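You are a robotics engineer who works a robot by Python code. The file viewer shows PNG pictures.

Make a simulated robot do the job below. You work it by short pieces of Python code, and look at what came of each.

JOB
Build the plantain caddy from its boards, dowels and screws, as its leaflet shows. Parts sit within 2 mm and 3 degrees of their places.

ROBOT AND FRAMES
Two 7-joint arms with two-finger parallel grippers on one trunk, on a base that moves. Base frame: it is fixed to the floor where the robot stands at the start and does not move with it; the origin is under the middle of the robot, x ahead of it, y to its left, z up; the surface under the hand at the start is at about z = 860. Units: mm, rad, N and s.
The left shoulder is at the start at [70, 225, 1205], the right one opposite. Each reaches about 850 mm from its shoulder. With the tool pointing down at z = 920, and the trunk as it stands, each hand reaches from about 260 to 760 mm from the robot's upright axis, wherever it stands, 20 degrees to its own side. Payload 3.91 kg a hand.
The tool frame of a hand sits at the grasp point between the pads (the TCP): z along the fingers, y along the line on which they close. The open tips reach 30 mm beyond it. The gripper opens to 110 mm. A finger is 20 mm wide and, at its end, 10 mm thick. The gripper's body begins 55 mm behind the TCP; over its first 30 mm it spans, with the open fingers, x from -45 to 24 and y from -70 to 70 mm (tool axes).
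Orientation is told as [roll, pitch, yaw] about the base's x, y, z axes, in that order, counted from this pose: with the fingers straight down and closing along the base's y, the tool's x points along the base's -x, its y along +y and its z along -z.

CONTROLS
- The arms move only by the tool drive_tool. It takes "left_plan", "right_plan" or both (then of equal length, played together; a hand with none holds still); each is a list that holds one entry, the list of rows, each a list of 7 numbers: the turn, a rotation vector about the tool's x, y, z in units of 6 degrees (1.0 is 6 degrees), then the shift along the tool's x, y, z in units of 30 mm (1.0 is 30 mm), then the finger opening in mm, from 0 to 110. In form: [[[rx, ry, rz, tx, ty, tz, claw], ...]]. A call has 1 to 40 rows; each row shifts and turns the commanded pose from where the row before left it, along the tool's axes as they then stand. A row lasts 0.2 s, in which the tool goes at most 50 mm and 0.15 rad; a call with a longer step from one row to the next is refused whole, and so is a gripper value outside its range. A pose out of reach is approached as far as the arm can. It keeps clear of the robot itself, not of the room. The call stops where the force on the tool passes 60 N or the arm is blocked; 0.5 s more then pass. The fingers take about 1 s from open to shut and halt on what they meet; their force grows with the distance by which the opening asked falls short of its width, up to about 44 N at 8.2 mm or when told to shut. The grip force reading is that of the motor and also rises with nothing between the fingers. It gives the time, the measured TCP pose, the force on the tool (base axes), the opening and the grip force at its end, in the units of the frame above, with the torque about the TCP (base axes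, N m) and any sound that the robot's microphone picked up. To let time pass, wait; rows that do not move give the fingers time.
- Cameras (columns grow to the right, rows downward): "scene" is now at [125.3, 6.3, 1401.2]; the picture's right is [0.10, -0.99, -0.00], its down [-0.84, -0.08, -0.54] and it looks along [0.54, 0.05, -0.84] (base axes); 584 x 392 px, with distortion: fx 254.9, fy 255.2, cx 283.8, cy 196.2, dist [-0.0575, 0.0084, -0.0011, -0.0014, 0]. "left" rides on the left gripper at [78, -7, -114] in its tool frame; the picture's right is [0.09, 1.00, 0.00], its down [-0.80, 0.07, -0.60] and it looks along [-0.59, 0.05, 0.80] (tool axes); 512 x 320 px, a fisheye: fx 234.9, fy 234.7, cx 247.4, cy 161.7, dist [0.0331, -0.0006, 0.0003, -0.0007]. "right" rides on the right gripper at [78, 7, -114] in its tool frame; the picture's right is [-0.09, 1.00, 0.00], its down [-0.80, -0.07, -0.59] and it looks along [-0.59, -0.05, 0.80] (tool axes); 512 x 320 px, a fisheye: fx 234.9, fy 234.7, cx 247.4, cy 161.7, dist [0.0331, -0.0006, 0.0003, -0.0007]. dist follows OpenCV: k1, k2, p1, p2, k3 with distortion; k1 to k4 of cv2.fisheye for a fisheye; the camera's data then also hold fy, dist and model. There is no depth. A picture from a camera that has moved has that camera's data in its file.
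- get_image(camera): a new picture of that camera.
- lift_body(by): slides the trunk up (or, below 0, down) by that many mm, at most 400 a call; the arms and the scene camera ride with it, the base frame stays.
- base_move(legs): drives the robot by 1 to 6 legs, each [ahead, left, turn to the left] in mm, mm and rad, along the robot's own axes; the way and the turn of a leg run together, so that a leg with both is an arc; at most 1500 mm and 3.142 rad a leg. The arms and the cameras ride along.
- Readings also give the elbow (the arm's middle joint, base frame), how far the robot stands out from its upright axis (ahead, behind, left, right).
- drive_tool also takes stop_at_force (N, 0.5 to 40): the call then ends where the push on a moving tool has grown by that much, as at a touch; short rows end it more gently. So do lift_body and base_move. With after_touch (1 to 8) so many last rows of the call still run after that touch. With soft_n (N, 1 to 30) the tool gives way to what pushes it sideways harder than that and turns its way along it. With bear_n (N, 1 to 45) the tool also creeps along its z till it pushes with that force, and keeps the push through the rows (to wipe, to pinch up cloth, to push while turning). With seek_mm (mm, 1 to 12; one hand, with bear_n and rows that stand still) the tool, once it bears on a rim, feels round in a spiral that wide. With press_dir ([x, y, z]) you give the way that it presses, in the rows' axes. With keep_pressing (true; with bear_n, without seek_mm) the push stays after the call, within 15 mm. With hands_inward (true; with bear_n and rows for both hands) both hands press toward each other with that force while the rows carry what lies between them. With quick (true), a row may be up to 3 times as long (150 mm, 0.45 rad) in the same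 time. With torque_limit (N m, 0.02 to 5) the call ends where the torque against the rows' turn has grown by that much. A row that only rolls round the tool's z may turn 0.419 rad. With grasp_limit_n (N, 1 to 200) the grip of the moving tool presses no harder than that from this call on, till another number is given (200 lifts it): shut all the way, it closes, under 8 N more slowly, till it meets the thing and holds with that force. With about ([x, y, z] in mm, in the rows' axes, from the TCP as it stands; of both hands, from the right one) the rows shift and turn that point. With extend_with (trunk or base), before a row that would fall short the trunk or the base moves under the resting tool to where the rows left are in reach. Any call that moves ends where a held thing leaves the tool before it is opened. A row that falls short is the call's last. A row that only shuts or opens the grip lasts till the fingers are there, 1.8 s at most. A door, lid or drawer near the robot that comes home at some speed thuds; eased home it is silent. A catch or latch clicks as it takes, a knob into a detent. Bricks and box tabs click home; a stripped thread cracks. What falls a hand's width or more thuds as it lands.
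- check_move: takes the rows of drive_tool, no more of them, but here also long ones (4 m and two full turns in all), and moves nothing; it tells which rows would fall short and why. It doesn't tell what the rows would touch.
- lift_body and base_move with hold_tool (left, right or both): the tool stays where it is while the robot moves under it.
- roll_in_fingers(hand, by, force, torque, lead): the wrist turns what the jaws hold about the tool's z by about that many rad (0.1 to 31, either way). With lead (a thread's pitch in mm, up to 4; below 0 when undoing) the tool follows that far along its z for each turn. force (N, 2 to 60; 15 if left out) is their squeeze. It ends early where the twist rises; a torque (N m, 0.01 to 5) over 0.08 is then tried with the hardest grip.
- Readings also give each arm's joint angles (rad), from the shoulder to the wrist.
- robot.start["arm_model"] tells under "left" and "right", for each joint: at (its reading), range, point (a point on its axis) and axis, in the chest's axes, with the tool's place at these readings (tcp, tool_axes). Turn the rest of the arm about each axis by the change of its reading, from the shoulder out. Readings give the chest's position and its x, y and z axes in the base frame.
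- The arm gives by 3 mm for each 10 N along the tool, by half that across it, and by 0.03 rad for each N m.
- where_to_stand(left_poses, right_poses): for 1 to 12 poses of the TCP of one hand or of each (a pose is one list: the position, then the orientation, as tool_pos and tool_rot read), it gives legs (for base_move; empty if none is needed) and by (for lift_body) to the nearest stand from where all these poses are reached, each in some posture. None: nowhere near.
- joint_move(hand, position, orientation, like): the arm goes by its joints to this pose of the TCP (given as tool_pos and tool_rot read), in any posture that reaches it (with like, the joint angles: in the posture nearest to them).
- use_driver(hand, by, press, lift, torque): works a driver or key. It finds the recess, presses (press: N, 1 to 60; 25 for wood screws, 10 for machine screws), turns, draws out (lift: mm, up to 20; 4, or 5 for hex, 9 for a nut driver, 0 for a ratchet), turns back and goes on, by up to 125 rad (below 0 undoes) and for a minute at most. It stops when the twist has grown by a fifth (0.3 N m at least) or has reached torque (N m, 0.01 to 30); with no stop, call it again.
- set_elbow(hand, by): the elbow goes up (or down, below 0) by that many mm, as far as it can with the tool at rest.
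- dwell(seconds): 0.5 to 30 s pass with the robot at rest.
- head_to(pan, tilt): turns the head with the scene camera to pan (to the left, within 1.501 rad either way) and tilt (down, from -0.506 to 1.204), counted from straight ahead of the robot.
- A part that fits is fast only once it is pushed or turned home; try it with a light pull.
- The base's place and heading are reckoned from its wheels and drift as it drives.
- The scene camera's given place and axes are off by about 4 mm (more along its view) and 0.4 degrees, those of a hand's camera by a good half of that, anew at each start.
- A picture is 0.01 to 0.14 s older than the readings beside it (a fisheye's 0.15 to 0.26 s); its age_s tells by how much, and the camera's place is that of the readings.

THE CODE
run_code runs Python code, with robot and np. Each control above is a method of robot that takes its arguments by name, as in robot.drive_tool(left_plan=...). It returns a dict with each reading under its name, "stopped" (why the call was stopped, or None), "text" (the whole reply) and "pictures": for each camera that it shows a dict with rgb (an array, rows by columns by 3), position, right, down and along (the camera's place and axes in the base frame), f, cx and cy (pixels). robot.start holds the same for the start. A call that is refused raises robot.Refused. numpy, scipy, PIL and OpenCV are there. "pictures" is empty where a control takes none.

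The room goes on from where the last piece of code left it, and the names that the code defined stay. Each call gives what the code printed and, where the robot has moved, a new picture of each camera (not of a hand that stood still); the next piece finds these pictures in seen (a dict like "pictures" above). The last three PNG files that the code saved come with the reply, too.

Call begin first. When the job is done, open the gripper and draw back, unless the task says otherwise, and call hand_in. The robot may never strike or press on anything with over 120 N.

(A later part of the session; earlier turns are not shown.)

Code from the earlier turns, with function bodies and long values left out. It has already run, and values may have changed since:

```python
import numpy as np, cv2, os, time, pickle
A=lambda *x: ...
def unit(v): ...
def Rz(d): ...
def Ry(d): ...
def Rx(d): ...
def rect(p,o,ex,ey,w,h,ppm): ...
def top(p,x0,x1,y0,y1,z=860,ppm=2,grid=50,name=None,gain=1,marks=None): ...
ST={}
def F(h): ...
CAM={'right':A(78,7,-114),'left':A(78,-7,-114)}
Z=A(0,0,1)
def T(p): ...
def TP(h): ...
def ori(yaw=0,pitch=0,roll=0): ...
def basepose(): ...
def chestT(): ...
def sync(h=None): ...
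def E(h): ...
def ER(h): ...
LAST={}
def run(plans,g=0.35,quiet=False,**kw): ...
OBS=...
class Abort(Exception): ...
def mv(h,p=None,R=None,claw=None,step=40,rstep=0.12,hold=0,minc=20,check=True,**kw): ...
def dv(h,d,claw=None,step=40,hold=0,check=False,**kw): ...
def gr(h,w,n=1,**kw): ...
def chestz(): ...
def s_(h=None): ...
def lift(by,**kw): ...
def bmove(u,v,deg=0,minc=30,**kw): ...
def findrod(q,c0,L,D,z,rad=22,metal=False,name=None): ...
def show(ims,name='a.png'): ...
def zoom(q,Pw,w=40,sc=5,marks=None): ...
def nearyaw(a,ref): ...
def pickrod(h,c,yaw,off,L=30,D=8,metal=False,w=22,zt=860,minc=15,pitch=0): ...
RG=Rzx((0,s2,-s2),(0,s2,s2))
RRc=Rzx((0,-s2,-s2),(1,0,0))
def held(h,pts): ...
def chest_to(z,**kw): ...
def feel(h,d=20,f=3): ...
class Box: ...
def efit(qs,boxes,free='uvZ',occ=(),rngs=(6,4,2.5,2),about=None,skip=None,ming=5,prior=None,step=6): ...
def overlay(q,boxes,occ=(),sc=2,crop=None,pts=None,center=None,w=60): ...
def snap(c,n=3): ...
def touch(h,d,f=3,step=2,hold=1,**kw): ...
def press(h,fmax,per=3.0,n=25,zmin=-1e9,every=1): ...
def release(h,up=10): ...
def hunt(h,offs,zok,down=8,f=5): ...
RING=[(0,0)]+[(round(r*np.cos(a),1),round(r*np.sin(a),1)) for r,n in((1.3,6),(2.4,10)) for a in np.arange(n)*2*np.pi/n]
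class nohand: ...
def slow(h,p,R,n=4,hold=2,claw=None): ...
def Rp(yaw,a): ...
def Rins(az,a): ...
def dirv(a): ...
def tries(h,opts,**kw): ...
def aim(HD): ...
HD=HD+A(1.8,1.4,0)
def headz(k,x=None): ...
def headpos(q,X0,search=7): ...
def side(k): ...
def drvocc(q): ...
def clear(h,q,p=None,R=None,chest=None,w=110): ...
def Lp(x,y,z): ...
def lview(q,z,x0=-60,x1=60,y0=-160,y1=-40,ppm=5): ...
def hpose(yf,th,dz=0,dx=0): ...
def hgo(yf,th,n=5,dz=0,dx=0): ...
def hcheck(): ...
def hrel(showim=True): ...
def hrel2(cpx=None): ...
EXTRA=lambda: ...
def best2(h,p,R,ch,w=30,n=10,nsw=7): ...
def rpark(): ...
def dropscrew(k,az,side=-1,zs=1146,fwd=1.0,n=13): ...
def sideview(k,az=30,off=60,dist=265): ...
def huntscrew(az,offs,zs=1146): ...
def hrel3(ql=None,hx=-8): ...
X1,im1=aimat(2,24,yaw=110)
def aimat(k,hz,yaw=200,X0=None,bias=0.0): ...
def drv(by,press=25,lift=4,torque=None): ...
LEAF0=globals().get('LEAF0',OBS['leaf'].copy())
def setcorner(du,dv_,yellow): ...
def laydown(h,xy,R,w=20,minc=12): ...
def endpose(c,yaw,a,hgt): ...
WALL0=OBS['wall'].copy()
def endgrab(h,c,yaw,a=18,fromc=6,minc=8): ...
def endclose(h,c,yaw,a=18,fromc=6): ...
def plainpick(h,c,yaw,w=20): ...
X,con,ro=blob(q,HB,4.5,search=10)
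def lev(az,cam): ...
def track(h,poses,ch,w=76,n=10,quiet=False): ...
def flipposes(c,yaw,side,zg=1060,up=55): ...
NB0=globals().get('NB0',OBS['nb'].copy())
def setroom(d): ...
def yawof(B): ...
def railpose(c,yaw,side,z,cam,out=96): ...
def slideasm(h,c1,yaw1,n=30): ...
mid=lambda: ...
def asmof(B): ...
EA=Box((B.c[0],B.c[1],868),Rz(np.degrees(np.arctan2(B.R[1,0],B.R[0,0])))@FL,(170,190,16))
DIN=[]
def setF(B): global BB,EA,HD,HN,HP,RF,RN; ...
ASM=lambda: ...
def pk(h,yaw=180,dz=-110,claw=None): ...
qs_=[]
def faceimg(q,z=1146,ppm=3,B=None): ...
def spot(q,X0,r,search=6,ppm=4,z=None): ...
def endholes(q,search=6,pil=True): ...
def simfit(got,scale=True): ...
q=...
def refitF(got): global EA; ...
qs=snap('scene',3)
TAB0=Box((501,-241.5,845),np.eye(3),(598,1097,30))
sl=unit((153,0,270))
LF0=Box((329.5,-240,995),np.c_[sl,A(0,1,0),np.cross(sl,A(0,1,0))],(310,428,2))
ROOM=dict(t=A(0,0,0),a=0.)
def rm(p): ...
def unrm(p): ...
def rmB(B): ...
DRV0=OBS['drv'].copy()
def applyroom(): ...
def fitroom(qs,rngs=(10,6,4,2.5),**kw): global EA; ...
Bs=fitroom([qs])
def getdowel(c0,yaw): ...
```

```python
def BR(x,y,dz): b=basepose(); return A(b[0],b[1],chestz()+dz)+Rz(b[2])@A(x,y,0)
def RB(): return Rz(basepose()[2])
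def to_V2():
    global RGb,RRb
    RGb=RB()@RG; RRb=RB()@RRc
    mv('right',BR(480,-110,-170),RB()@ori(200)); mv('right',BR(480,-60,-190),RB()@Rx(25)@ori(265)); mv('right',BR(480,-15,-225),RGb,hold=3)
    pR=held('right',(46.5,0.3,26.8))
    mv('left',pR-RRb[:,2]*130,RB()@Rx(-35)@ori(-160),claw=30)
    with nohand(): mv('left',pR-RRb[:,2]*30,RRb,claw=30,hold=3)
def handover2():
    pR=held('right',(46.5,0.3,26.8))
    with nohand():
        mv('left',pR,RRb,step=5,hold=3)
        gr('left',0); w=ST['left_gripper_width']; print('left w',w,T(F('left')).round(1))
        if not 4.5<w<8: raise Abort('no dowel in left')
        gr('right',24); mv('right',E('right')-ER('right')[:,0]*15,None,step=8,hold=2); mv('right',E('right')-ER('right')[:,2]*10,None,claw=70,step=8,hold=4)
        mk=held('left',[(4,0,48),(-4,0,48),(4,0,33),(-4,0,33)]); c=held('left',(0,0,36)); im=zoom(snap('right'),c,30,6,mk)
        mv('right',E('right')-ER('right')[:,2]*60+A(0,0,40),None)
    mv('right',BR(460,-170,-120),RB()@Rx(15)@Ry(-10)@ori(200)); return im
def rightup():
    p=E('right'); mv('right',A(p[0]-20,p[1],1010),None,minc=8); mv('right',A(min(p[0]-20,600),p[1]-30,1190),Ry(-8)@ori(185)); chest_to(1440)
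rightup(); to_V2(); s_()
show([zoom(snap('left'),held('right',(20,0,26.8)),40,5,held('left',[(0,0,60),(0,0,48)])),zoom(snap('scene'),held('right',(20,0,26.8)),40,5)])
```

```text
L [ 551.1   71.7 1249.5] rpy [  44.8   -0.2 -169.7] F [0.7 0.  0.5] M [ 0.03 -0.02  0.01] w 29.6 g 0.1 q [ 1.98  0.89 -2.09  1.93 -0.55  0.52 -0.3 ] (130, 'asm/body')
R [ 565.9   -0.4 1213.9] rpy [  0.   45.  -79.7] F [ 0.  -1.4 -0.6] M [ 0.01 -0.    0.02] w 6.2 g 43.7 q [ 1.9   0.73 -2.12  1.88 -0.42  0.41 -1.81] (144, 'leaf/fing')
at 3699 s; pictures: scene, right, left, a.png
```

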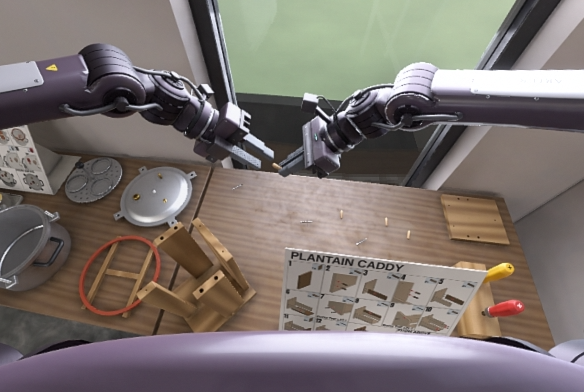

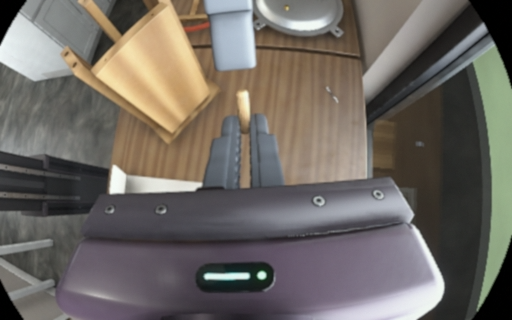

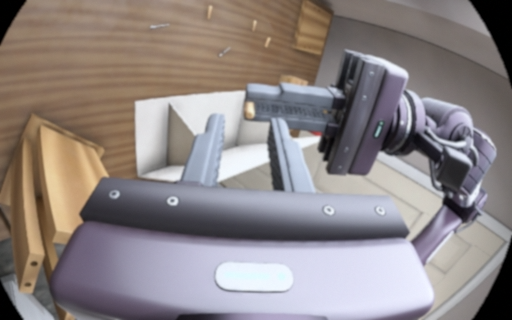

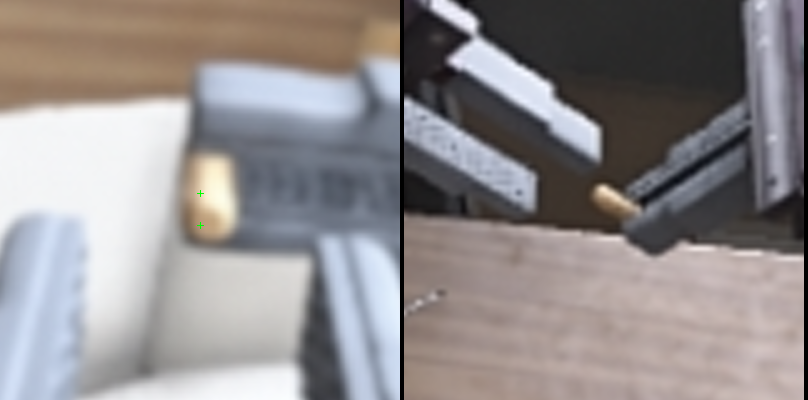

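```python
show([handover2()]); s_()
```

```text
left w 6.4 [ 1.8 -1.8  0.9]
L [ 554.5   50.1 1227.3] rpy [  45.     0.1 -169.7] F [-0.3 -0.8 -0.2] M [ 0.04 -0.01 -0.01] w 6.4 g 43.9 q [ 1.91  0.83 -2.08  1.91 -0.5   0.46 -0.3 ] (125, 'asm/body')
R [ 573.3 -156.9 1322.6] rpy [ -11.3   14.3 -152.2] F [ 0.  -0.6 -0.9] M [-0.03  0.01  0.01] w 69.6 g 0.1 q [ 2.35  0.93 -2.05  2.06 -1.17  0.43 -0.71] (158, 'wall/cam')
at 3710 s; pictures: scene, right, left, a.png
```

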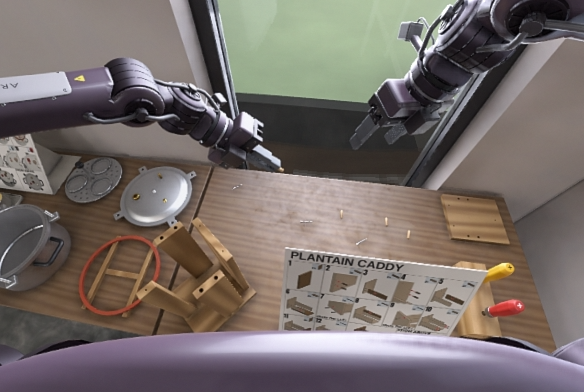

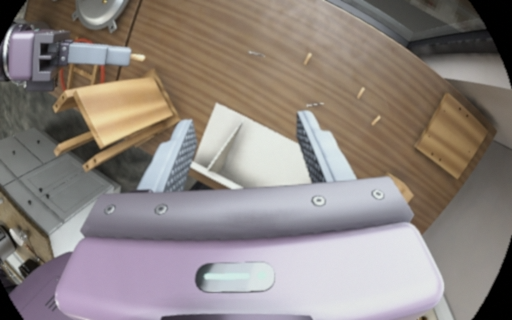

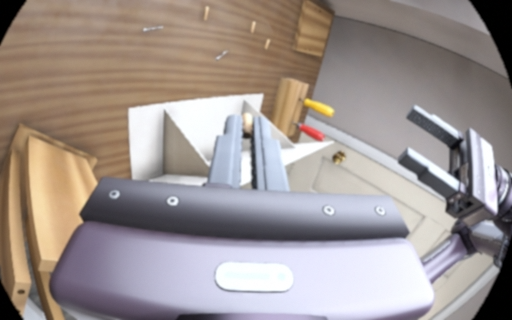

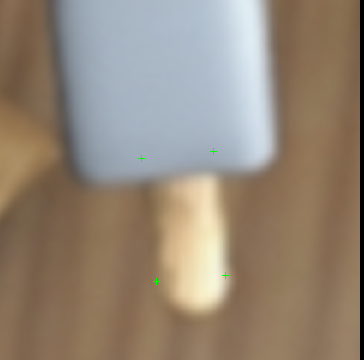

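```python
def toinsert():
    mv('left',BR(470,190,-130),RB()@Ry(-10)@ori(-150)); pk('right',200,claw=60); b=rm((-165,-25,0)); bmove(b[0],b[1],10+ROOM['a']-2)
toinsert()
qs=snap('scene',3); Bs=efit([qs],ASM(),'uvZ',rngs=(8,5,3,2)); setF(Bs[0]); print(EA)
for yaw in(-90,-140,180): print(yaw,[best2('left',HD[k]+A(0,0,z),ori(yaw),chestT(),w=7,n=5) for k,z in((0,130),(3,130),(3,35))])
show([overlay(qs,Bs,sc=2)])
```

```text
base [-163.15  -45.94   10.27] None
fit shift [-5.95 -7.57  0.  ] turn deg [0.   0.   1.63] n 631 med px 0.25
Box([328.1 184.5 868. ], rot [159.92  82.62   0.  ])
-90 [[(0.19, (100, 'asm/fing'), [2.1, 0.2, -2.4, 1.1, -1.2, 0.8, 0.7])], [(0.36, (100, 'asm/fing'), [2.3, 0.3, -2.2, 1.7, -1.1, 0.6, 1.2])], [(0.28, (5, 'asm/fing'), [1.9, 0.4, -2.1, 1.7, -1.2, 0.3, 1.1])]]
-140 [[(0.19, (100, 'asm/fing'), [2.1, 0.2, -2.4, 1.1, -1.2, 0.8, -0.2])], [(0.36, (100, 'asm/fing'), [2.3, 0.3, -2.2, 1.7, -1.1, 0.6, 0.3])], [(0.28, (5, 'asm/fing'), [1.9, 0.4, -2.1, 1.7, -1.2, 0.3, 0.3])]]
180 [[(0.19, (100, 'asm/fing'), [2.1, 0.2, -2.4, 1.1, -1.2, 0.8, -0.9])], [(0.36, (100, 'asm/fing'), [2.3, 0.3, -2.2, 1.7, -1.1, 0.6, -0.4])], [(0.28, (5, 'asm/fing'), [1.9, 0.4, -2.1, 1.7, -1.2, 0.3, -0.4])]]
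at 3715 s; pictures: scene, right, left, a.png
```

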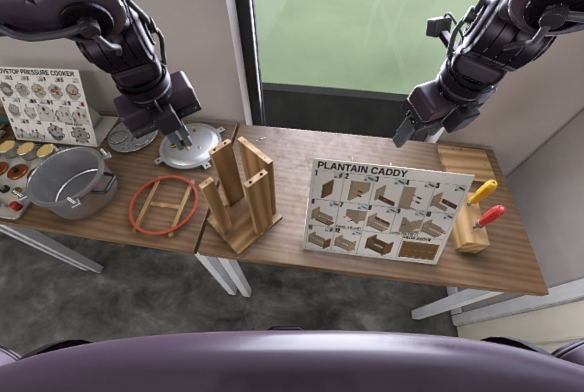

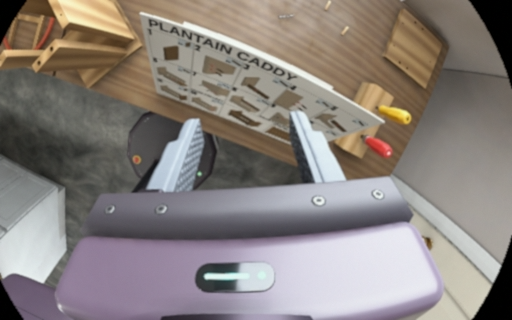

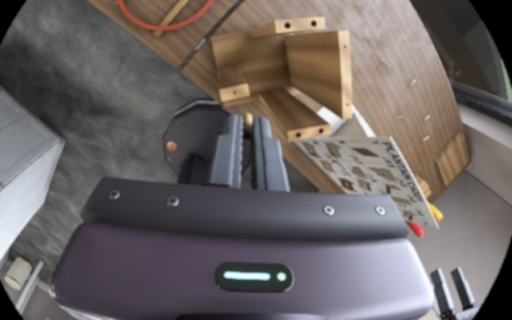

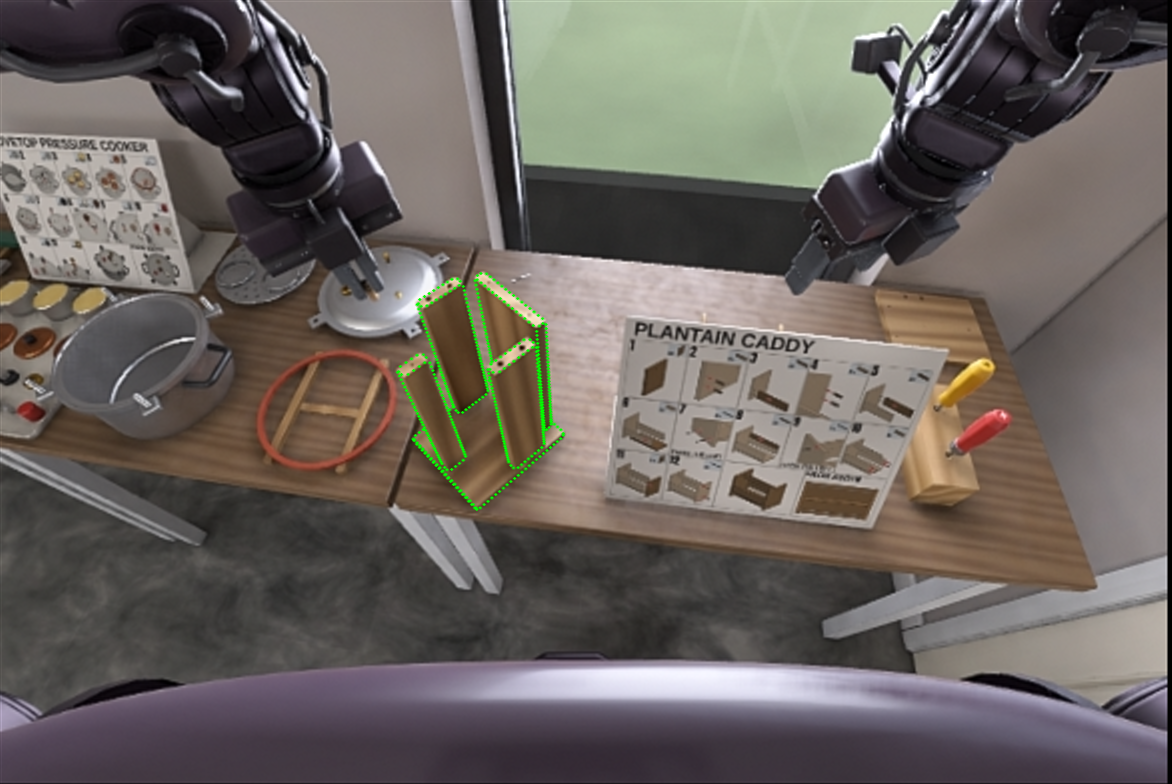

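```python
def aimdowel(k,yaw=-140,dx=0.5,tipz=50):
    h='left'; R=ori(yaw); c=A(EA.c[0],EA.c[1],1146)*.6+HD[k]*.4
    mv(h,A(c[0],c[1],1275)-R[:,0]*15,R,hold=4); q=snap(h,4); got=endholes(q,9); x,res=refitF(got); print('refit',x.round(2),len(got))
    mv(h,HD[k]+A(0,0,tipz+30),R,step=20,hold=4); q=snap(h,5); X,sc=spot(q,HD[k],4,4); print('hole',(X-HD[k]).round(1),round(sc,2))
    if sc<.3 or np.linalg.norm(X-HD[k])>3.5: show([zoom(q,HD[k],30,6,[X])]); raise Abort('hole')
    d=X-q['tool'][0]-dx*R[:,0]; slow(h,E(h)+A(d[0],d[1],d[2]+tipz+3.5),R,n=6,hold=3); return zoom(q,X,30,6,[X])
im=aimdowel(0); ok=hunt('left',RING[:7],1146+50-2.5,down=9,f=4); print(ok); show([im,zoom(snap('scene'),HD[0],25,7)])
```

```text
refit [ 4.37  2.86 -0.59 -0.  ] 5
hole [-0.9  0.3  0. ] 0.64
  (0, 0) z 1191.7 free [0.6 0.2 2.1] [-0.04 -0.05 -0.03]
True
at 3725 s; pictures: scene, right, left, a.png
```

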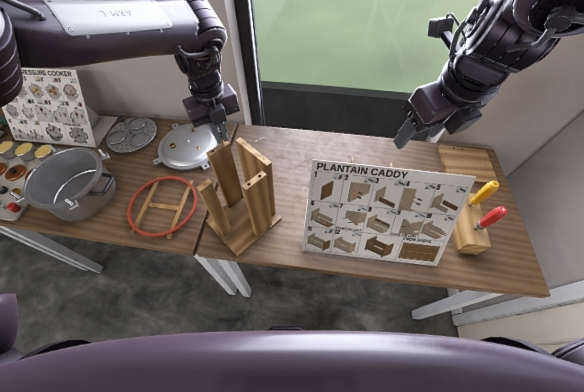

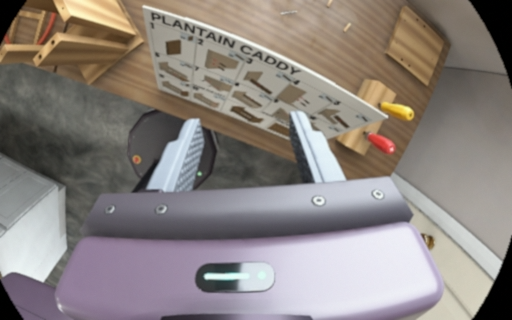

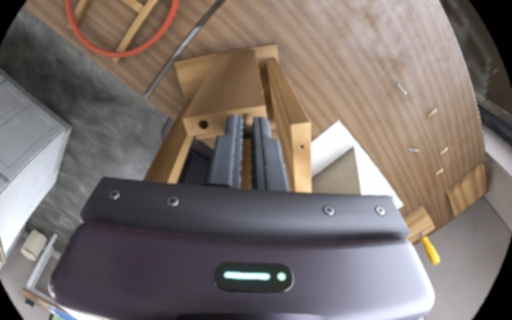

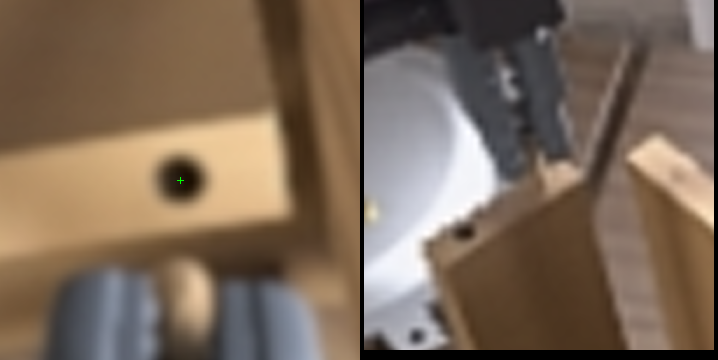

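```python
press('left',19,per=2,n=14,zmin=1183); s_('left'); show([zoom(snap('scene'),HD[0],25,9),zoom(snap('left'),HD[0],25,9)])
```

```text
1190.7 [ 0. -0.  4.]; 1189.0 [-1. -1.  8.]; 1188.8 [-1.  1. 11.]; 1187.1 [-0. -0. 12.]; 1187.1 [-1.  1. 12.]; 1188.3 [ 1. -0. 13.]; 1187.1 [ 0.  0. 14.]; 1186.9 [-0. -0. 16.]; 1185.5 [-0. -0. 17.]; 1185.2 [-0. -1. 18.]; 1185.0 [-1.  0. 19.]; 1184.5 [-1. -1. 21.]; 
L [ 404.9  222.  1184.5] rpy [   0.1    0.5 -139.8] F [-1.2 -0.7 21.2] M [-0.02  0.06  0.  ] w 6.4 g 43.6 q [ 1.93  0.27 -2.28  1.17 -1.13  0.54 -0.15] (10, 'asm/fing')
at 3736 s; pictures: scene, left, a.png
```

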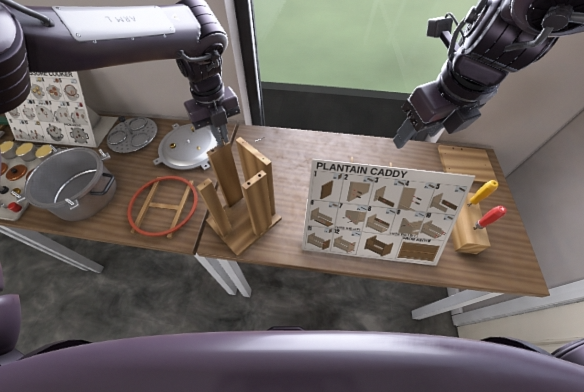

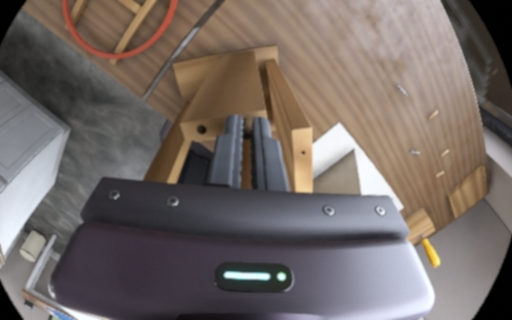

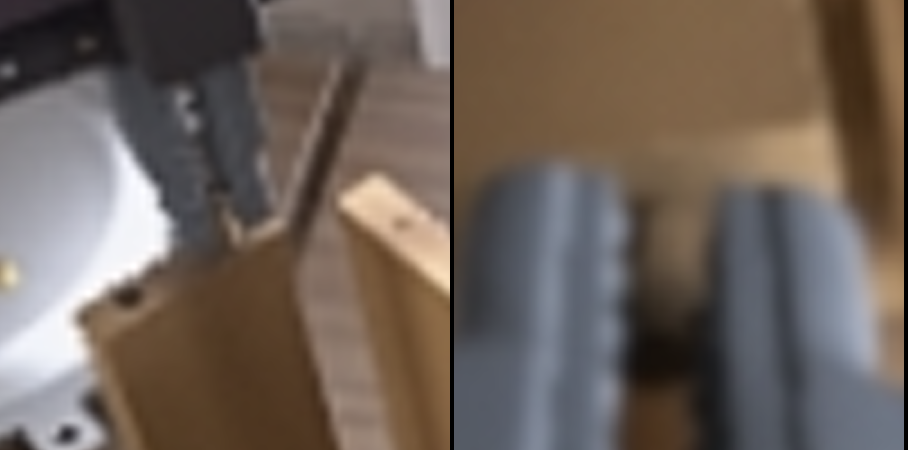

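```python
def presshome(k):
    h='left'; R=ER(h); f=T(F(h))[2]; run({h:[[0,0,0,0,0,-f*.33/30,0]]+[[0,0,0,0,0,0,0]]*2},g=0); sync(h); gr(h,20,2)
    p=E(h); mv(h,A(p[0],p[1],1146+30+30),R,step=10,minc=5); gr(h,0,2)
    t0=feel(h); press(h,46,per=4,every=3); release(h,6); t1=feel(h); print('top',t0,t1)
    dv(h,(0,0,20)); mv(h,HD[k]+A(0,0,90)-20*R[:,0],R,claw=70,hold=4); q=snap(h)
    if k not in DIN: DIN.append(k)
    setF(EA); return zoom(q,HD[k],36,5,[HD[k]+A(0,0,z) for z in(0,12)])
show([presshome(0)])
```

```text
1194.2 [-2.  1.  6.]; 1192.4 [-1. -1. 26.]; 1186.8 [-3.  0. 38.]; 1186.8 [-2.  0. 41.]; 1185.1 [-1.  2. 46.]; 1183.8 [-2.  0. 48.]; 
top 1165.8 1154.4
at 3762 s; pictures: scene, left, a.png
```

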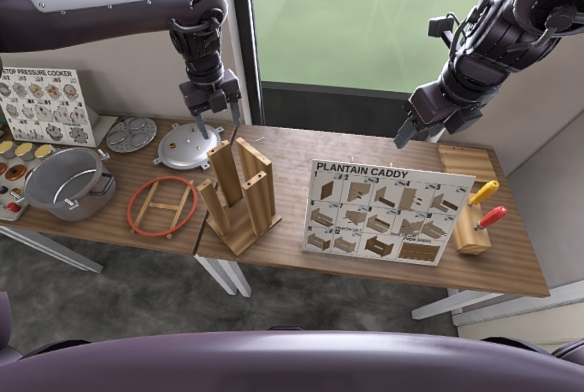

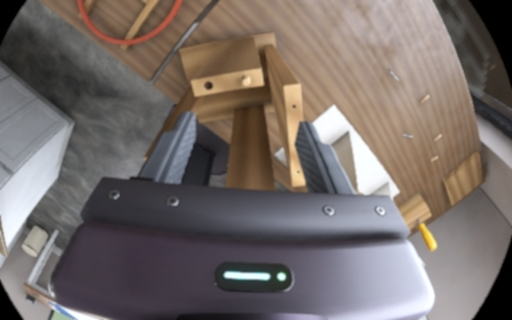

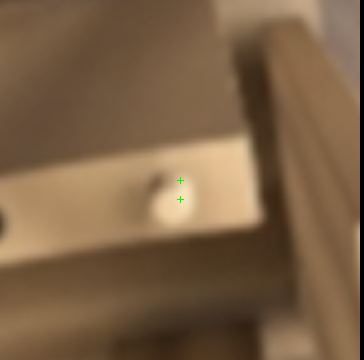

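```python
h='left'; R=ori(np.degrees(np.arctan2(EA.R[1,0],EA.R[0,0]))+180); 
def probe(P0,z0,n=3):
    out=[]; mv(h,A(P0[0],P0[1],1146+30+22),R,claw=0,step=15,hold=2,minc=3); mv(h,A(P0[0],P0[1],z0+30+4),R,step=5,hold=1,check=False)
    for i in range(n):
        s=touch(h,(0,0,-10),3,0.5,hold=2); out.append((round(TP(h)[2]-30,1),round(T(F(h))[2],1))); dv(h,(0,0,3),hold=1)
    dv(h,(0,0,1146+30+22-E(h)[2]),step=8); return out
print('dowel',probe(HD[0],1158)); print('rail',probe(HD[1]-EA.R[:,1]*3,1146)); print('dowel',probe(HD[0],1158))
```

```text
dowel [(np.float64(1154.5), np.float64(0.1)), (np.float64(1156.1), np.float64(0.5)), (np.float64(1155.3), np.float64(0.4))]
rail [(np.float64(1146.6), np.float64(-0.4)), (np.float64(1146.2), np.float64(0.2)), (np.float64(1146.2), np.float64(0.0))]
dowel [(np.float64(1154.8), np.float64(-0.9)), (np.float64(1154.1), np.float64(1.0)), (np.float64(1154.4), np.float64(-0.6))]
at 3804 s; pictures: scene, left
```

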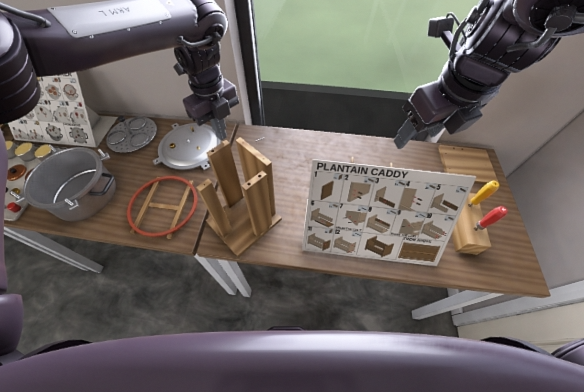

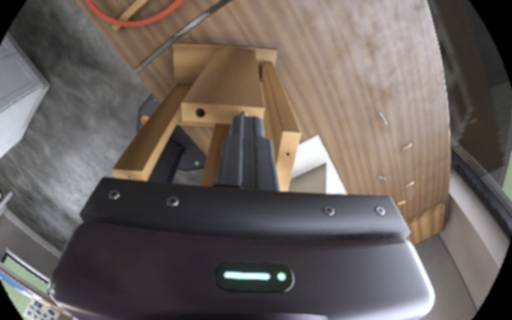

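```python
def sidepose(h,X,az,dist,elev,pitch):
    R=Rins(az,pitch); cam=A(X)-dirv(az)*dist*np.cos(np.radians(elev))+Z*dist*np.sin(np.radians(elev)); return cam-R@CAM[h],R
h='left'; dv(h,(0,0,50)); az=np.degrees(np.arctan2(EA.R[1,0],EA.R[0,0]))+180
mv(h,HD[0]+A(0,70,110),Rins(-100,50),claw=90)
p,R=sidepose(h,HD[0],az,178,16,0); print(p,az)
tries(h,[(p+A(0,0,70),Rins(az,12))]); tries(h,[(p,R)],hold=4,minc=10); s_(h)
q=snap(h,8); ex=EA.R[:,1]
def elev(q,X,ppm=14,w=44):
    d=X-q['position']; d[2]=0; d=unit(d); ex=np.cross(d,Z); o=X-d*4
    im=rect(q,o-ex*w/2+Z*20,ex,-Z,w,30,ppm).copy()
    for z in range(-8,21,2): cv2.line(im,(0,int((20-z)*ppm)),(40 if z%4==0 else 20,int((20-z)*ppm)),(0,255,0),1); cv2.putText(im,str(z),(44,int((20-z)*ppm)+4),0,.4,(0,255,0),1)
    return im
show([elev(q,HD[0]),zoom(q,HD[0],30,8,[HD[0]+A(0,0,z) for z in(0,12)])])
```

```text
[ 435.52  273.3  1117.06] 234.05186466070597
  no [ 436.  273. 1187.] reach: left hand would fall short: row 4, 5, 6, 7 (row 4: joint 6 at its end (1 is at the shoulder); short by 11.0 mm and 0.122 ra
Traceback (most recent call last):
  File "code328", line 6, in <module>
    tries(h,[(p+A(0,0,70),Rins(az,12))]); tries(h,[(p,R)],hold=4,minc=10); s_(h)
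    ~~~~~^^^^^^^^^^^^^^^^^^^^^^^^^^^^^^^
  File "code161", line 7, in tries
    raise Abort('no option')
Abort: no option
at 3811 s; pictures: scene, left
```

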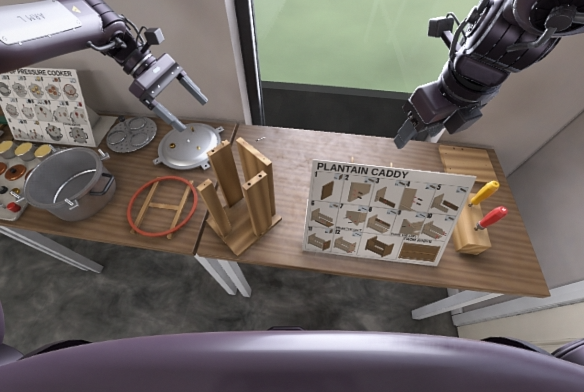

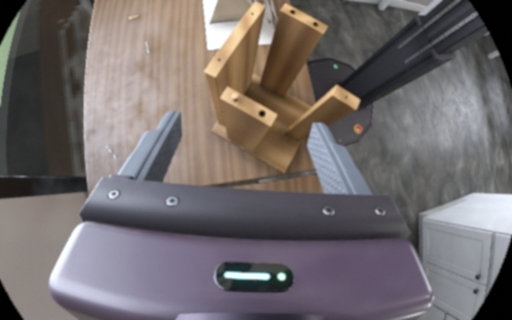

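```python
az=-85
p,R=sidepose(h,HD[0],az,200,18,3); print(p)
tries(h,[(p+A(0,0,80),Rins(az,15))]); tries(h,[(p,R)],hold=4,minc=10); s_(h)
q=snap(h,8)
def elev(q,X,ppm=14,w=44):
    d=X-q['position']; d[2]=0; d=unit(d); ex=np.cross(d,Z); o=X-d*4
    im=rect(q,o-ex*w/2+Z*20,ex,-Z,w,30,ppm).copy()
    for z in range(-8,21,2): cv2.line(im,(0,int((20-z)*ppm)),(40 if z%4==0 else 20,int((20-z)*ppm)),(0,255,0),1); cv2.putText(im,str(z),(44,int((20-z)*ppm)+4),0,.4,(0,255,0),1)
    return im
show([elev(q,HD[0]),zoom(q,HD[0],30,8,[HD[0]+A(0,0,z) for z in(0,12)])])
```

```text
[ 393.68  302.5  1123.94]
  no [ 394.  302. 1124.] reach: left hand would fall short: row 2 (row 2: the arm is stretched; short by 4.0 mm and 0.017 rad; the last pose is in reach wi
Traceback (most recent call last):
  File "code329", line 3, in <module>
    tries(h,[(p+A(0,0,80),Rins(az,15))]); tries(h,[(p,R)],hold=4,minc=10); s_(h)
                                          ~~~~~^^^^^^^^^^^^^^^^^^^^^^^^^^
  File "code161", line 7, in tries
    raise Abort('no option')
Abort: no option
at 3813 s; pictures: scene, left
```

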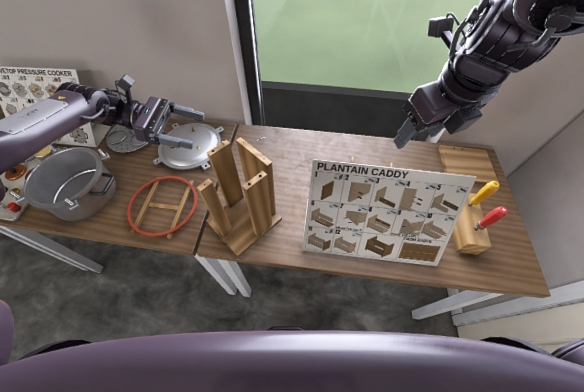

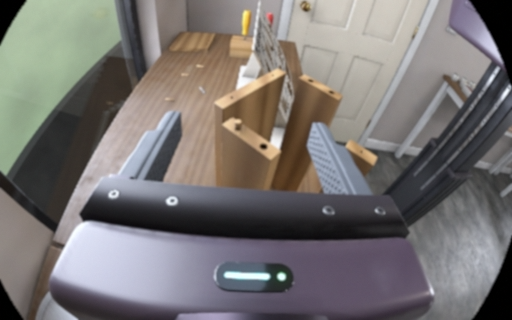

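```python
lift(-70,hold_tool='left'); az=-70; p,R=sidepose(h,HD[0],az,190,17,3); print(p)
tries(h,[(p,R)],hold=4,minc=10); s_(h)
q=snap(h,8)
def elev(q,X,ppm=14,w=44):
    d=X-q['position']; d[2]=0; d=unit(d); ex=np.cross(d,Z); o=X-d*4
    im=rect(q,o-ex*w/2+Z*20,ex,-Z,w,30,ppm).copy()
    for z in range(-8,21,2): cv2.line(im,(0,int((20-z)*ppm)),(40 if z%4==0 else 20,int((20-z)*ppm)),(0,255,0),1); cv2.putText(im,str(z),(44,int((20-z)*ppm)+4),0,.4,(0,255,0),1)
    return im
Bs=efit([q],ASM(),'uvz',rngs=(4,3,2)); X=Bs[0].pt((73,40,-278)); X1=Bs[0].pt((73,6,-278))
show([elev(q,X),zoom(q,X,30,8,[X+A(0,0,z) for z in(0,12)]+[X1])])
```

```text
[ 376.49  288.17 1117.69]
  no [ 376.  288. 1118.] clearance (0, 'asm/fing')
Traceback (most recent call last):
  File "code330", line 2, in <module>
    tries(h,[(p,R)],hold=4,minc=10); s_(h)
    ~~~~~^^^^^^^^^^^^^^^^^^^^^^^^^^
  File "code161", line 7, in tries
    raise Abort('no option')
Abort: no option
at 3815 s; pictures: scene, right
```

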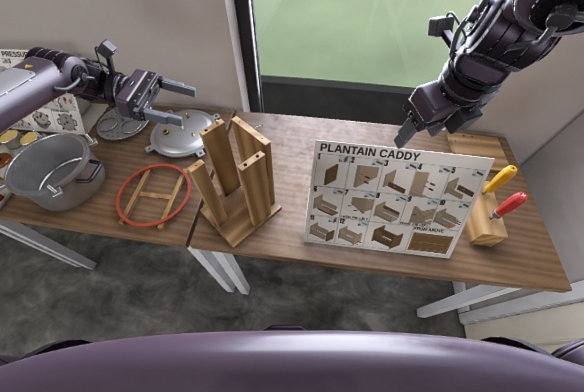

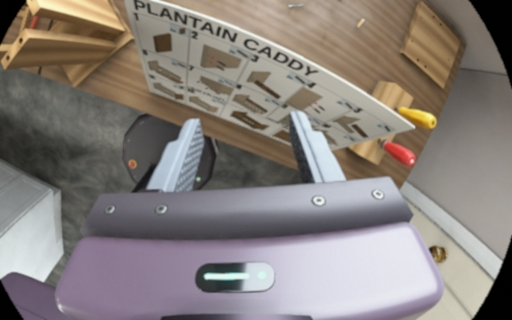

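```python
az=-88; opts=[sidepose(h,HD[0],az,d,17,3) for d in(195,205,220)]
tries(h,opts,hold=4,minc=10); s_(h)
q=snap(h,8)
def elev(q,X,ppm=14,w=44):
    d=X-q['position']; d[2]=0; d=unit(d); ex=np.cross(d,Z); o=X-d*4
    im=rect(q,o-ex*w/2+Z*20,ex,-Z,w,30,ppm).copy()
    for z in range(-8,21,2): cv2.line(im,(0,int((20-z)*ppm)),(40 if z%4==0 else 20,int((20-z)*ppm)),(0,255,0),1); cv2.putText(im,str(z),(44,int((20-z)*ppm)+4),0,.4,(0,255,0),1)
    return im
Bs=efit([q],ASM(),'uvz',rngs=(4,3,2)); X=Bs[0].pt((73,40,-278)); X1=Bs[0].pt((73,6,-278))
show([elev(q,X),zoom(q,X,30,8,[X+A(0,0,z) for z in(0,12)]+[X1])])
```

```text
L [ 397.9  297.4 1118.3] rpy [-4.4 87.  87.6] F [0.6 0.7 0.2] M [-0.01  0.    0.01] w 89.6 g 0.1 q [ 1.27  0.58 -1.78  0.51 -0.37  1.77 -2.37] (7, 'asm/fing')
fit shift [-1.47  0.61 -1.24] turn deg [0. 0. 0.] n 237 med px 0.32
at 3817 s; pictures: scene, left, a.png
```

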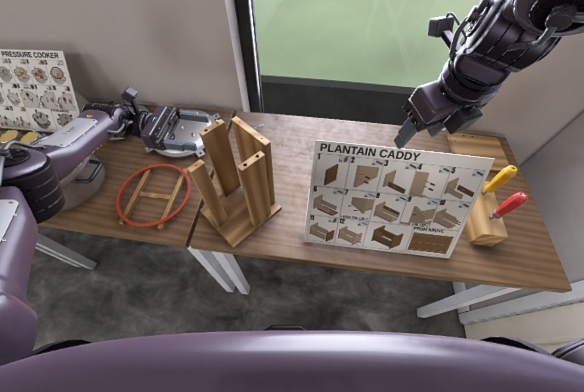

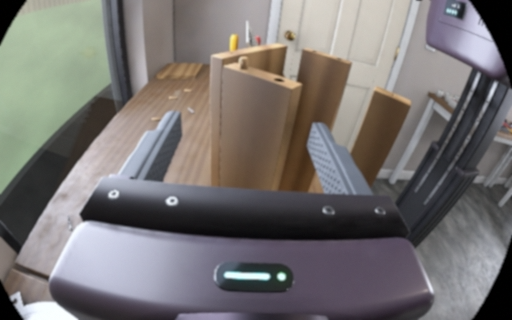

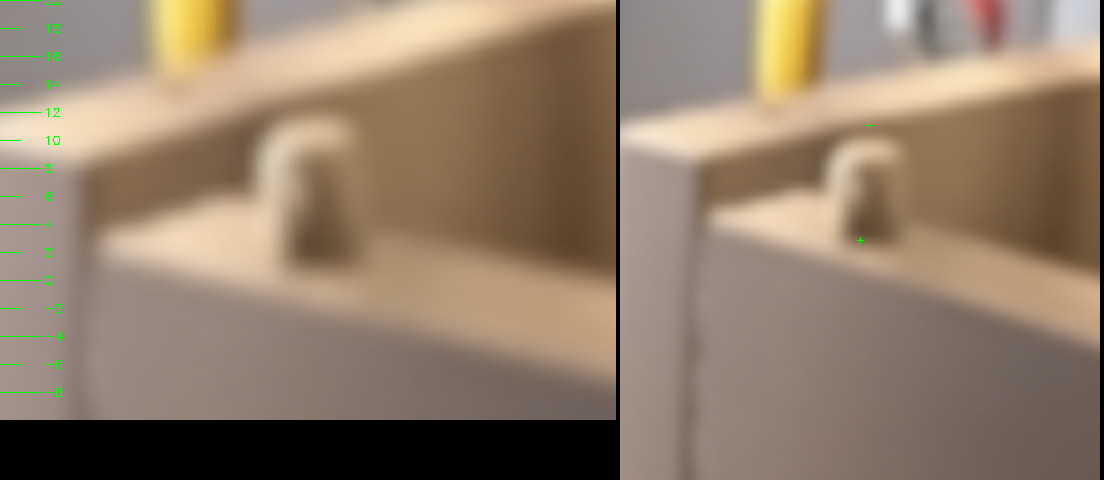

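```python
h='left'; mv(h,E(h)+A(-10,25,0),None,minc=5); mv(h,E(h)+A(0,0,150),Rins(-88,35),claw=60); lift(70); mv(h,A(330,200,1280),Rp(225,-10))
azx=np.degrees(np.arctan2(EA.R[1,0],EA.R[0,0])); R=Rp(azx+180,-13)
def overhole(X,d,off=(0,0,0)): return A(X)+A(0,0,d)+A(off)-R@CAM[h]
mv(h,overhole(HD[3],200),R,claw=70); mv(h,overhole(HD[3],80),R,step=20,hold=4,minc=10); s_(h)
q=snap(h,10); X,sc=spot(q,HD[3],4,6); print(X-HD[3],q['position']-X)
im=zoom(q,X,22,12); im2=np.clip((im.astype(float)/255)**.5*255*1.3,0,255).astype(np.uint8); show([im,im2])
```

```text
L [ 270.6   80.5 1097.1] rpy [  -0.1   13.1 -126.1] F [-0.3  0.3 -0.8] M [-0.01 -0.02 -0.01] w 69.8 g 0.0 q [ 1.88  0.09 -2.2   1.76 -1.1   0.04  0.81] (28, 'asm/fing')
[-1.48 -0.47  0.  ] [ 1.65 -0.9  80.25]
at 3830 s; pictures: scene, right, left, a.png
```

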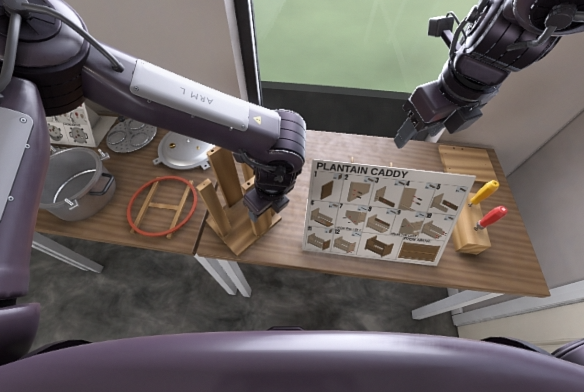

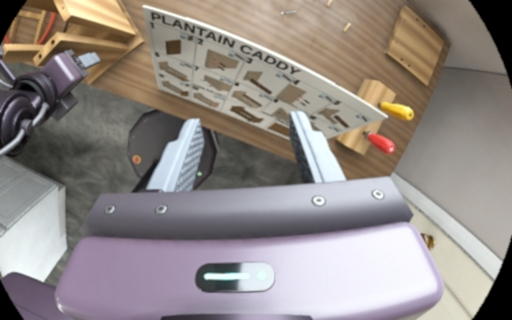

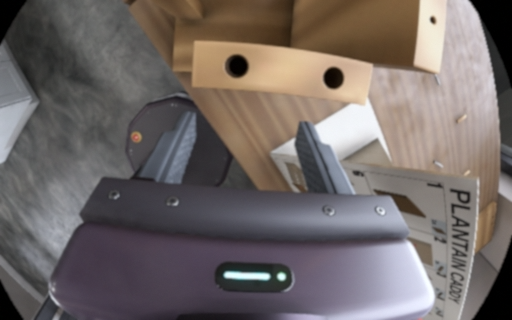

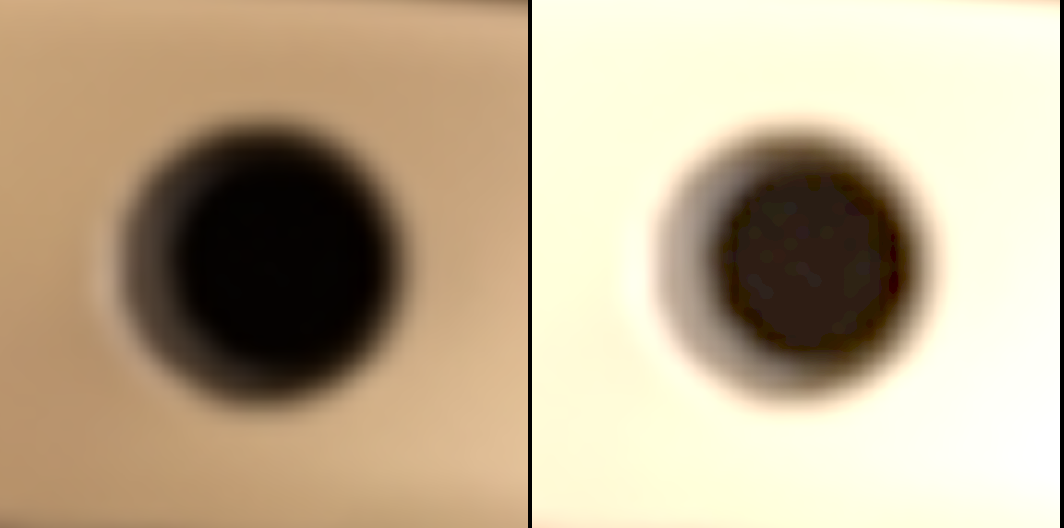

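```python
X3=X.copy(); qq=[]
for o in (0,6,12,18):
    mv(h,overhole(X3,72,R[:,1]*o),R,step=8,hold=4,minc=10); qq.append(snap(h,16))
ims=[]; prof=[]
for q in qq:
    Xc,sc=spot(q,X3,4,3); ex=R[:,1]; ey=np.cross(ex,Z); im=rect(q,Xc-ex*6-ey*6,ex,ey,12,12,28).astype(float)
    ims.append(np.clip(im*6,0,255).astype(np.uint8)); pr=im[150:186].mean((0,2))[::7]; print(((q['position']-Xc)@np.c_[ex,ey,Z]).round(1),pr.round(0).astype(int).tolist())
show(ims)
```

```text
[ 2.1  1.1 72.6] [152, 152, 151, 150, 151, 157, 164, 157, 127, 92, 71, 66, 65, 56, 37, 18, 6, 2, 3, 3, 3, 3, 3, 3, 3, 3, 3, 3, 3, 3, 3, 3, 3, 3, 2, 2, 7, 24, 53, 88, 123, 149, 163, 166, 166, 167, 168, 170]
[ 6.9  1.5 71.9] [149, 149, 148, 147, 147, 153, 161, 159, 134, 98, 74, 65, 62, 58, 54, 50, 45, 37, 25, 12, 5, 3, 3, 3, 3, 3, 3, 3, 3, 3, 3, 3, 3, 3, 2, 1, 4, 19, 50, 91, 129, 154, 164, 166, 166, 166, 167, 168]
[12.2  2.  72.5] [149, 148, 148, 148, 149, 156, 161, 152, 128, 100, 83, 77, 74, 70, 64, 57, 48, 41, 36, 31, 28, 23, 17, 10, 4, 2, 2, 3, 3, 2, 2, 2, 2, 2, 2, 2, 8, 28, 62, 103, 138, 158, 164, 164, 165, 165, 166, 167]
[18.2  1.8 72.5] [144, 144, 144, 145, 149, 156, 158, 144, 117, 94, 84, 82, 81, 78, 73, 66, 58, 52, 46, 41, 36, 31, 27, 24, 22, 20, 17, 14, 8, 3, 1, 1, 1, 1, 1, 1, 7, 29, 62, 100, 132, 151, 157, 157, 157, 158, 160, 161]
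at 3835 s; pictures: scene, left, a.png
```

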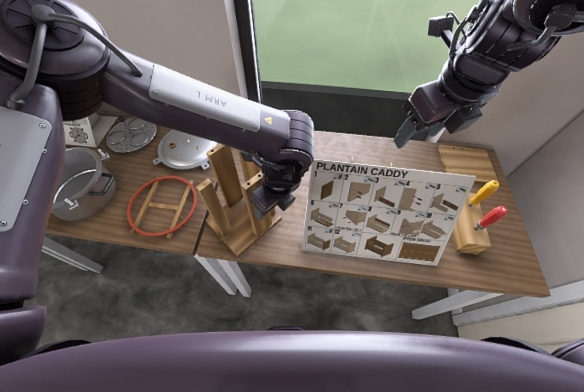

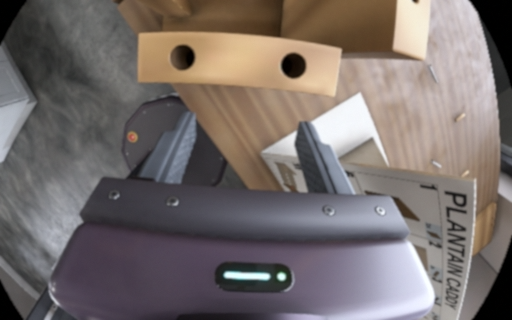

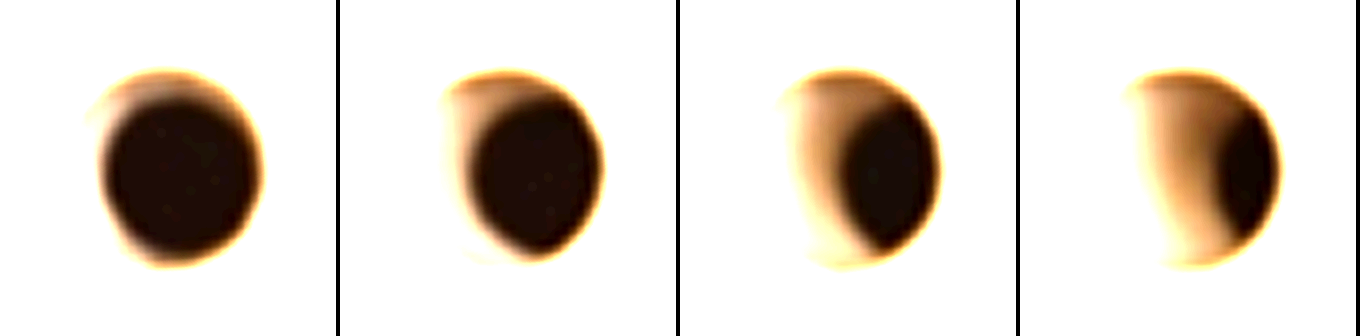

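```python
res=[]
for q in qq:
    ex=R[:,1]; ey=np.cross(ex,Z); Xa,_=spot(q,X3,4,3); Xb,_=spot(q,X3+(HD[2]-HD[3]),4,3); ppm=20
    im=rect(q,Xa-ex*20-ey*1,ex,ey,76,2,ppm).astype(float); pr=((im/255)**2.2).mean((0,2)); xs=np.arange(len(pr))/ppm-20; g=np.gradient(pr)
    def pk_(x0,x1,s): 
        m=np.where((xs>x0)&(xs<x1))[0]; w=np.clip(s*g[m]-.5*(s*g[m]).max(),0,None); return (w*xs[m]).sum()/w.sum()
    l,r_=pk_(-5.5,-3.2,-1),pk_(2.5,5.5,1); l2,r2=pk_(28,32,-1),pk_(36,40,1); e0,e1=pk_(-18,-12,1),pk_(45,53,-1)
    off=(q['position']-Xa)@ex; d=(q['position']-Xa)[2]; guess=l+(off-l)*.215
    lg=np.gradient(im.mean((0,2))); m=np.where(abs(xs-guess)<.7)[0]; w=np.clip(-lg[m]-.6*(-lg[m]).max(),0,None); b=(w*xs[m]).sum()/w.sum()
    s=((l2+r2)/2-(l+r_)/2)/34; print('dia %.2f spacing %.2f width %.2f'%(r_-l,s*34,e1-e0),'off %.2f w %.2f'%(off-l,b-l),'H %.2f'%((b-l)*d/(off-b)/s)); res.append((off-l,b-l,d,s))
res=np.array(res); k=np.polyfit(res[:,0],res[:,1],1); print(k,k[0]/(1-k[0])*res[:,2].mean()/res[:,3].mean())
```

```text
dia 7.97 spacing 33.54 width 63.08 off 6.07 w 1.58 H 25.84
dia 7.89 spacing 33.37 width 62.67 off 10.90 w 2.51 H 21.95
dia 7.85 spacing 33.48 width 62.89 off 16.20 w 3.62 H 21.22
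dia 7.94 spacing 33.69 width 63.26 off 22.29 w 5.03 H 21.31
[0.21 0.24] 19.843567913220348
at 3835 s; pictures: none, as the robot has not moved
```

```python
h='left'; dv(h,(0,0,140),step=25); R=ori(azx+90); mv(h,A(HD[0][0],HD[0][1],1250),R,claw=30,hold=3)
q=snap(h,4); got=endholes(q,6); print(refitF(got)[0])
def probe1(P0,z0,n=5,side=1):
    out=[]; P=A(P0)+EA.R[:,0]*20*side; mv(h,A(P[0],P[1],1146+30+22),R,claw=30,step=15,hold=2,minc=3); mv(h,A(P[0],P[1],z0+30+4),R,step=5,hold=1,check=False)
    for i in range(n):
        s=touch(h,(0,0,-10),3,0.6,hold=1); z1=TP(h)[2]; slow(h,E(h)+A(0,0,-1.2),R,n=1,hold=2); out.append((z1-30,TP(h)[2]-30,T(F(h))[2])); dv(h,(0,0,3.5+.1*i),hold=1)
    dv(h,(0,0,1146+30+22-E(h)[2]),step=8); o=np.array(out); print(o.round(1).T); return o[:,:2].mean()
a=probe1(HD[0],1155); b=probe1(HD[0]*.4+HD[1]*.6,1146); print(a,b,a-b)
```

```text
[-1.86  0.74 -0.12  0.  ]
[[1153.7 1154.7 1154.3 1154.7 1154.3]
 [1153.5 1154.4 1154.1 1154.4 1154.2]
 [   3.7    1.1    4.     2.9    1.6]]
[[1145.8 1144.9 1145.2 1145.  1146.1]
 [1145.5 1145.2 1145.1 1144.8 1146. ]
 [   2.1    1.4    2.3    3.5    2.9]]
1154.23 1145.3600000000001 8.86999999999989
at 3882 s; pictures: scene, left
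```

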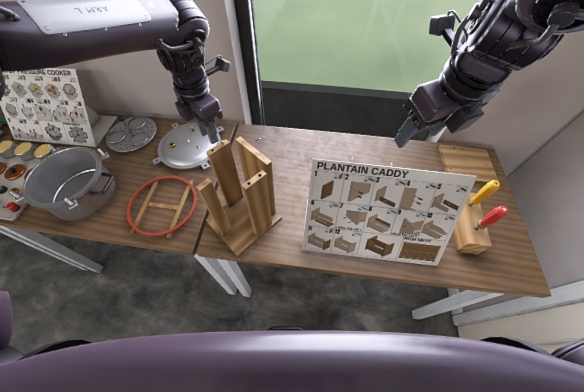

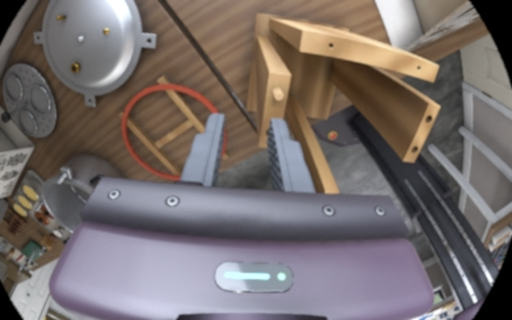

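```python
def gopick(v=-70):
    if E('left')[2]<1260: dv('left',(0,0,1265-E('left')[2]),step=25)
    pk('left',200,claw=30); b=rm((80,v,0)); bmove(b[0],b[1],8+ROOM['a']); qs=snap('scene',2); Bs=fitroom([qs],rngs=(8,5,3,2)); return qs
DW_=[unrm((667,-172,864)),unrm((664,-326,864)),unrm((628,-400,864))]
qs=gopick(-80); c,a,sc=findrod(qs,rm(DW_[0]),30,8,864,rad=20); print(c,a,sc,rm(DW_[0])); im0=LAST['rod']
chest_to(1350); ims=getdowel(c,nearyaw(a,180)); show([im0]+ims)
```

```text
base [ 91.85 -87.25  10.27] None
fit shift [-0.82  0.    0.  ] turn deg [0.   0.   0.15] n 390 med px 0.44
room {'t': array([  5.78, -10.91,   0.  ]), 'a': 2.39949353539469}
[ 666.69 -169.72  864.  ] 0.0 0.1522369384765625 [ 666.02 -171.38  864.  ]
seen [ 663.7 -164.4  864. ] 180.0 0.32
rod [ 662.4 -164.7  864. ] 180.0 0.37 moved [-1.3 -0.3  0. ]
touch [ 650.9 -163.8  890.1] True
w 6.0 43.9
w 6.0 43.9
at 3902 s; pictures: scene, right, left, a.png
```

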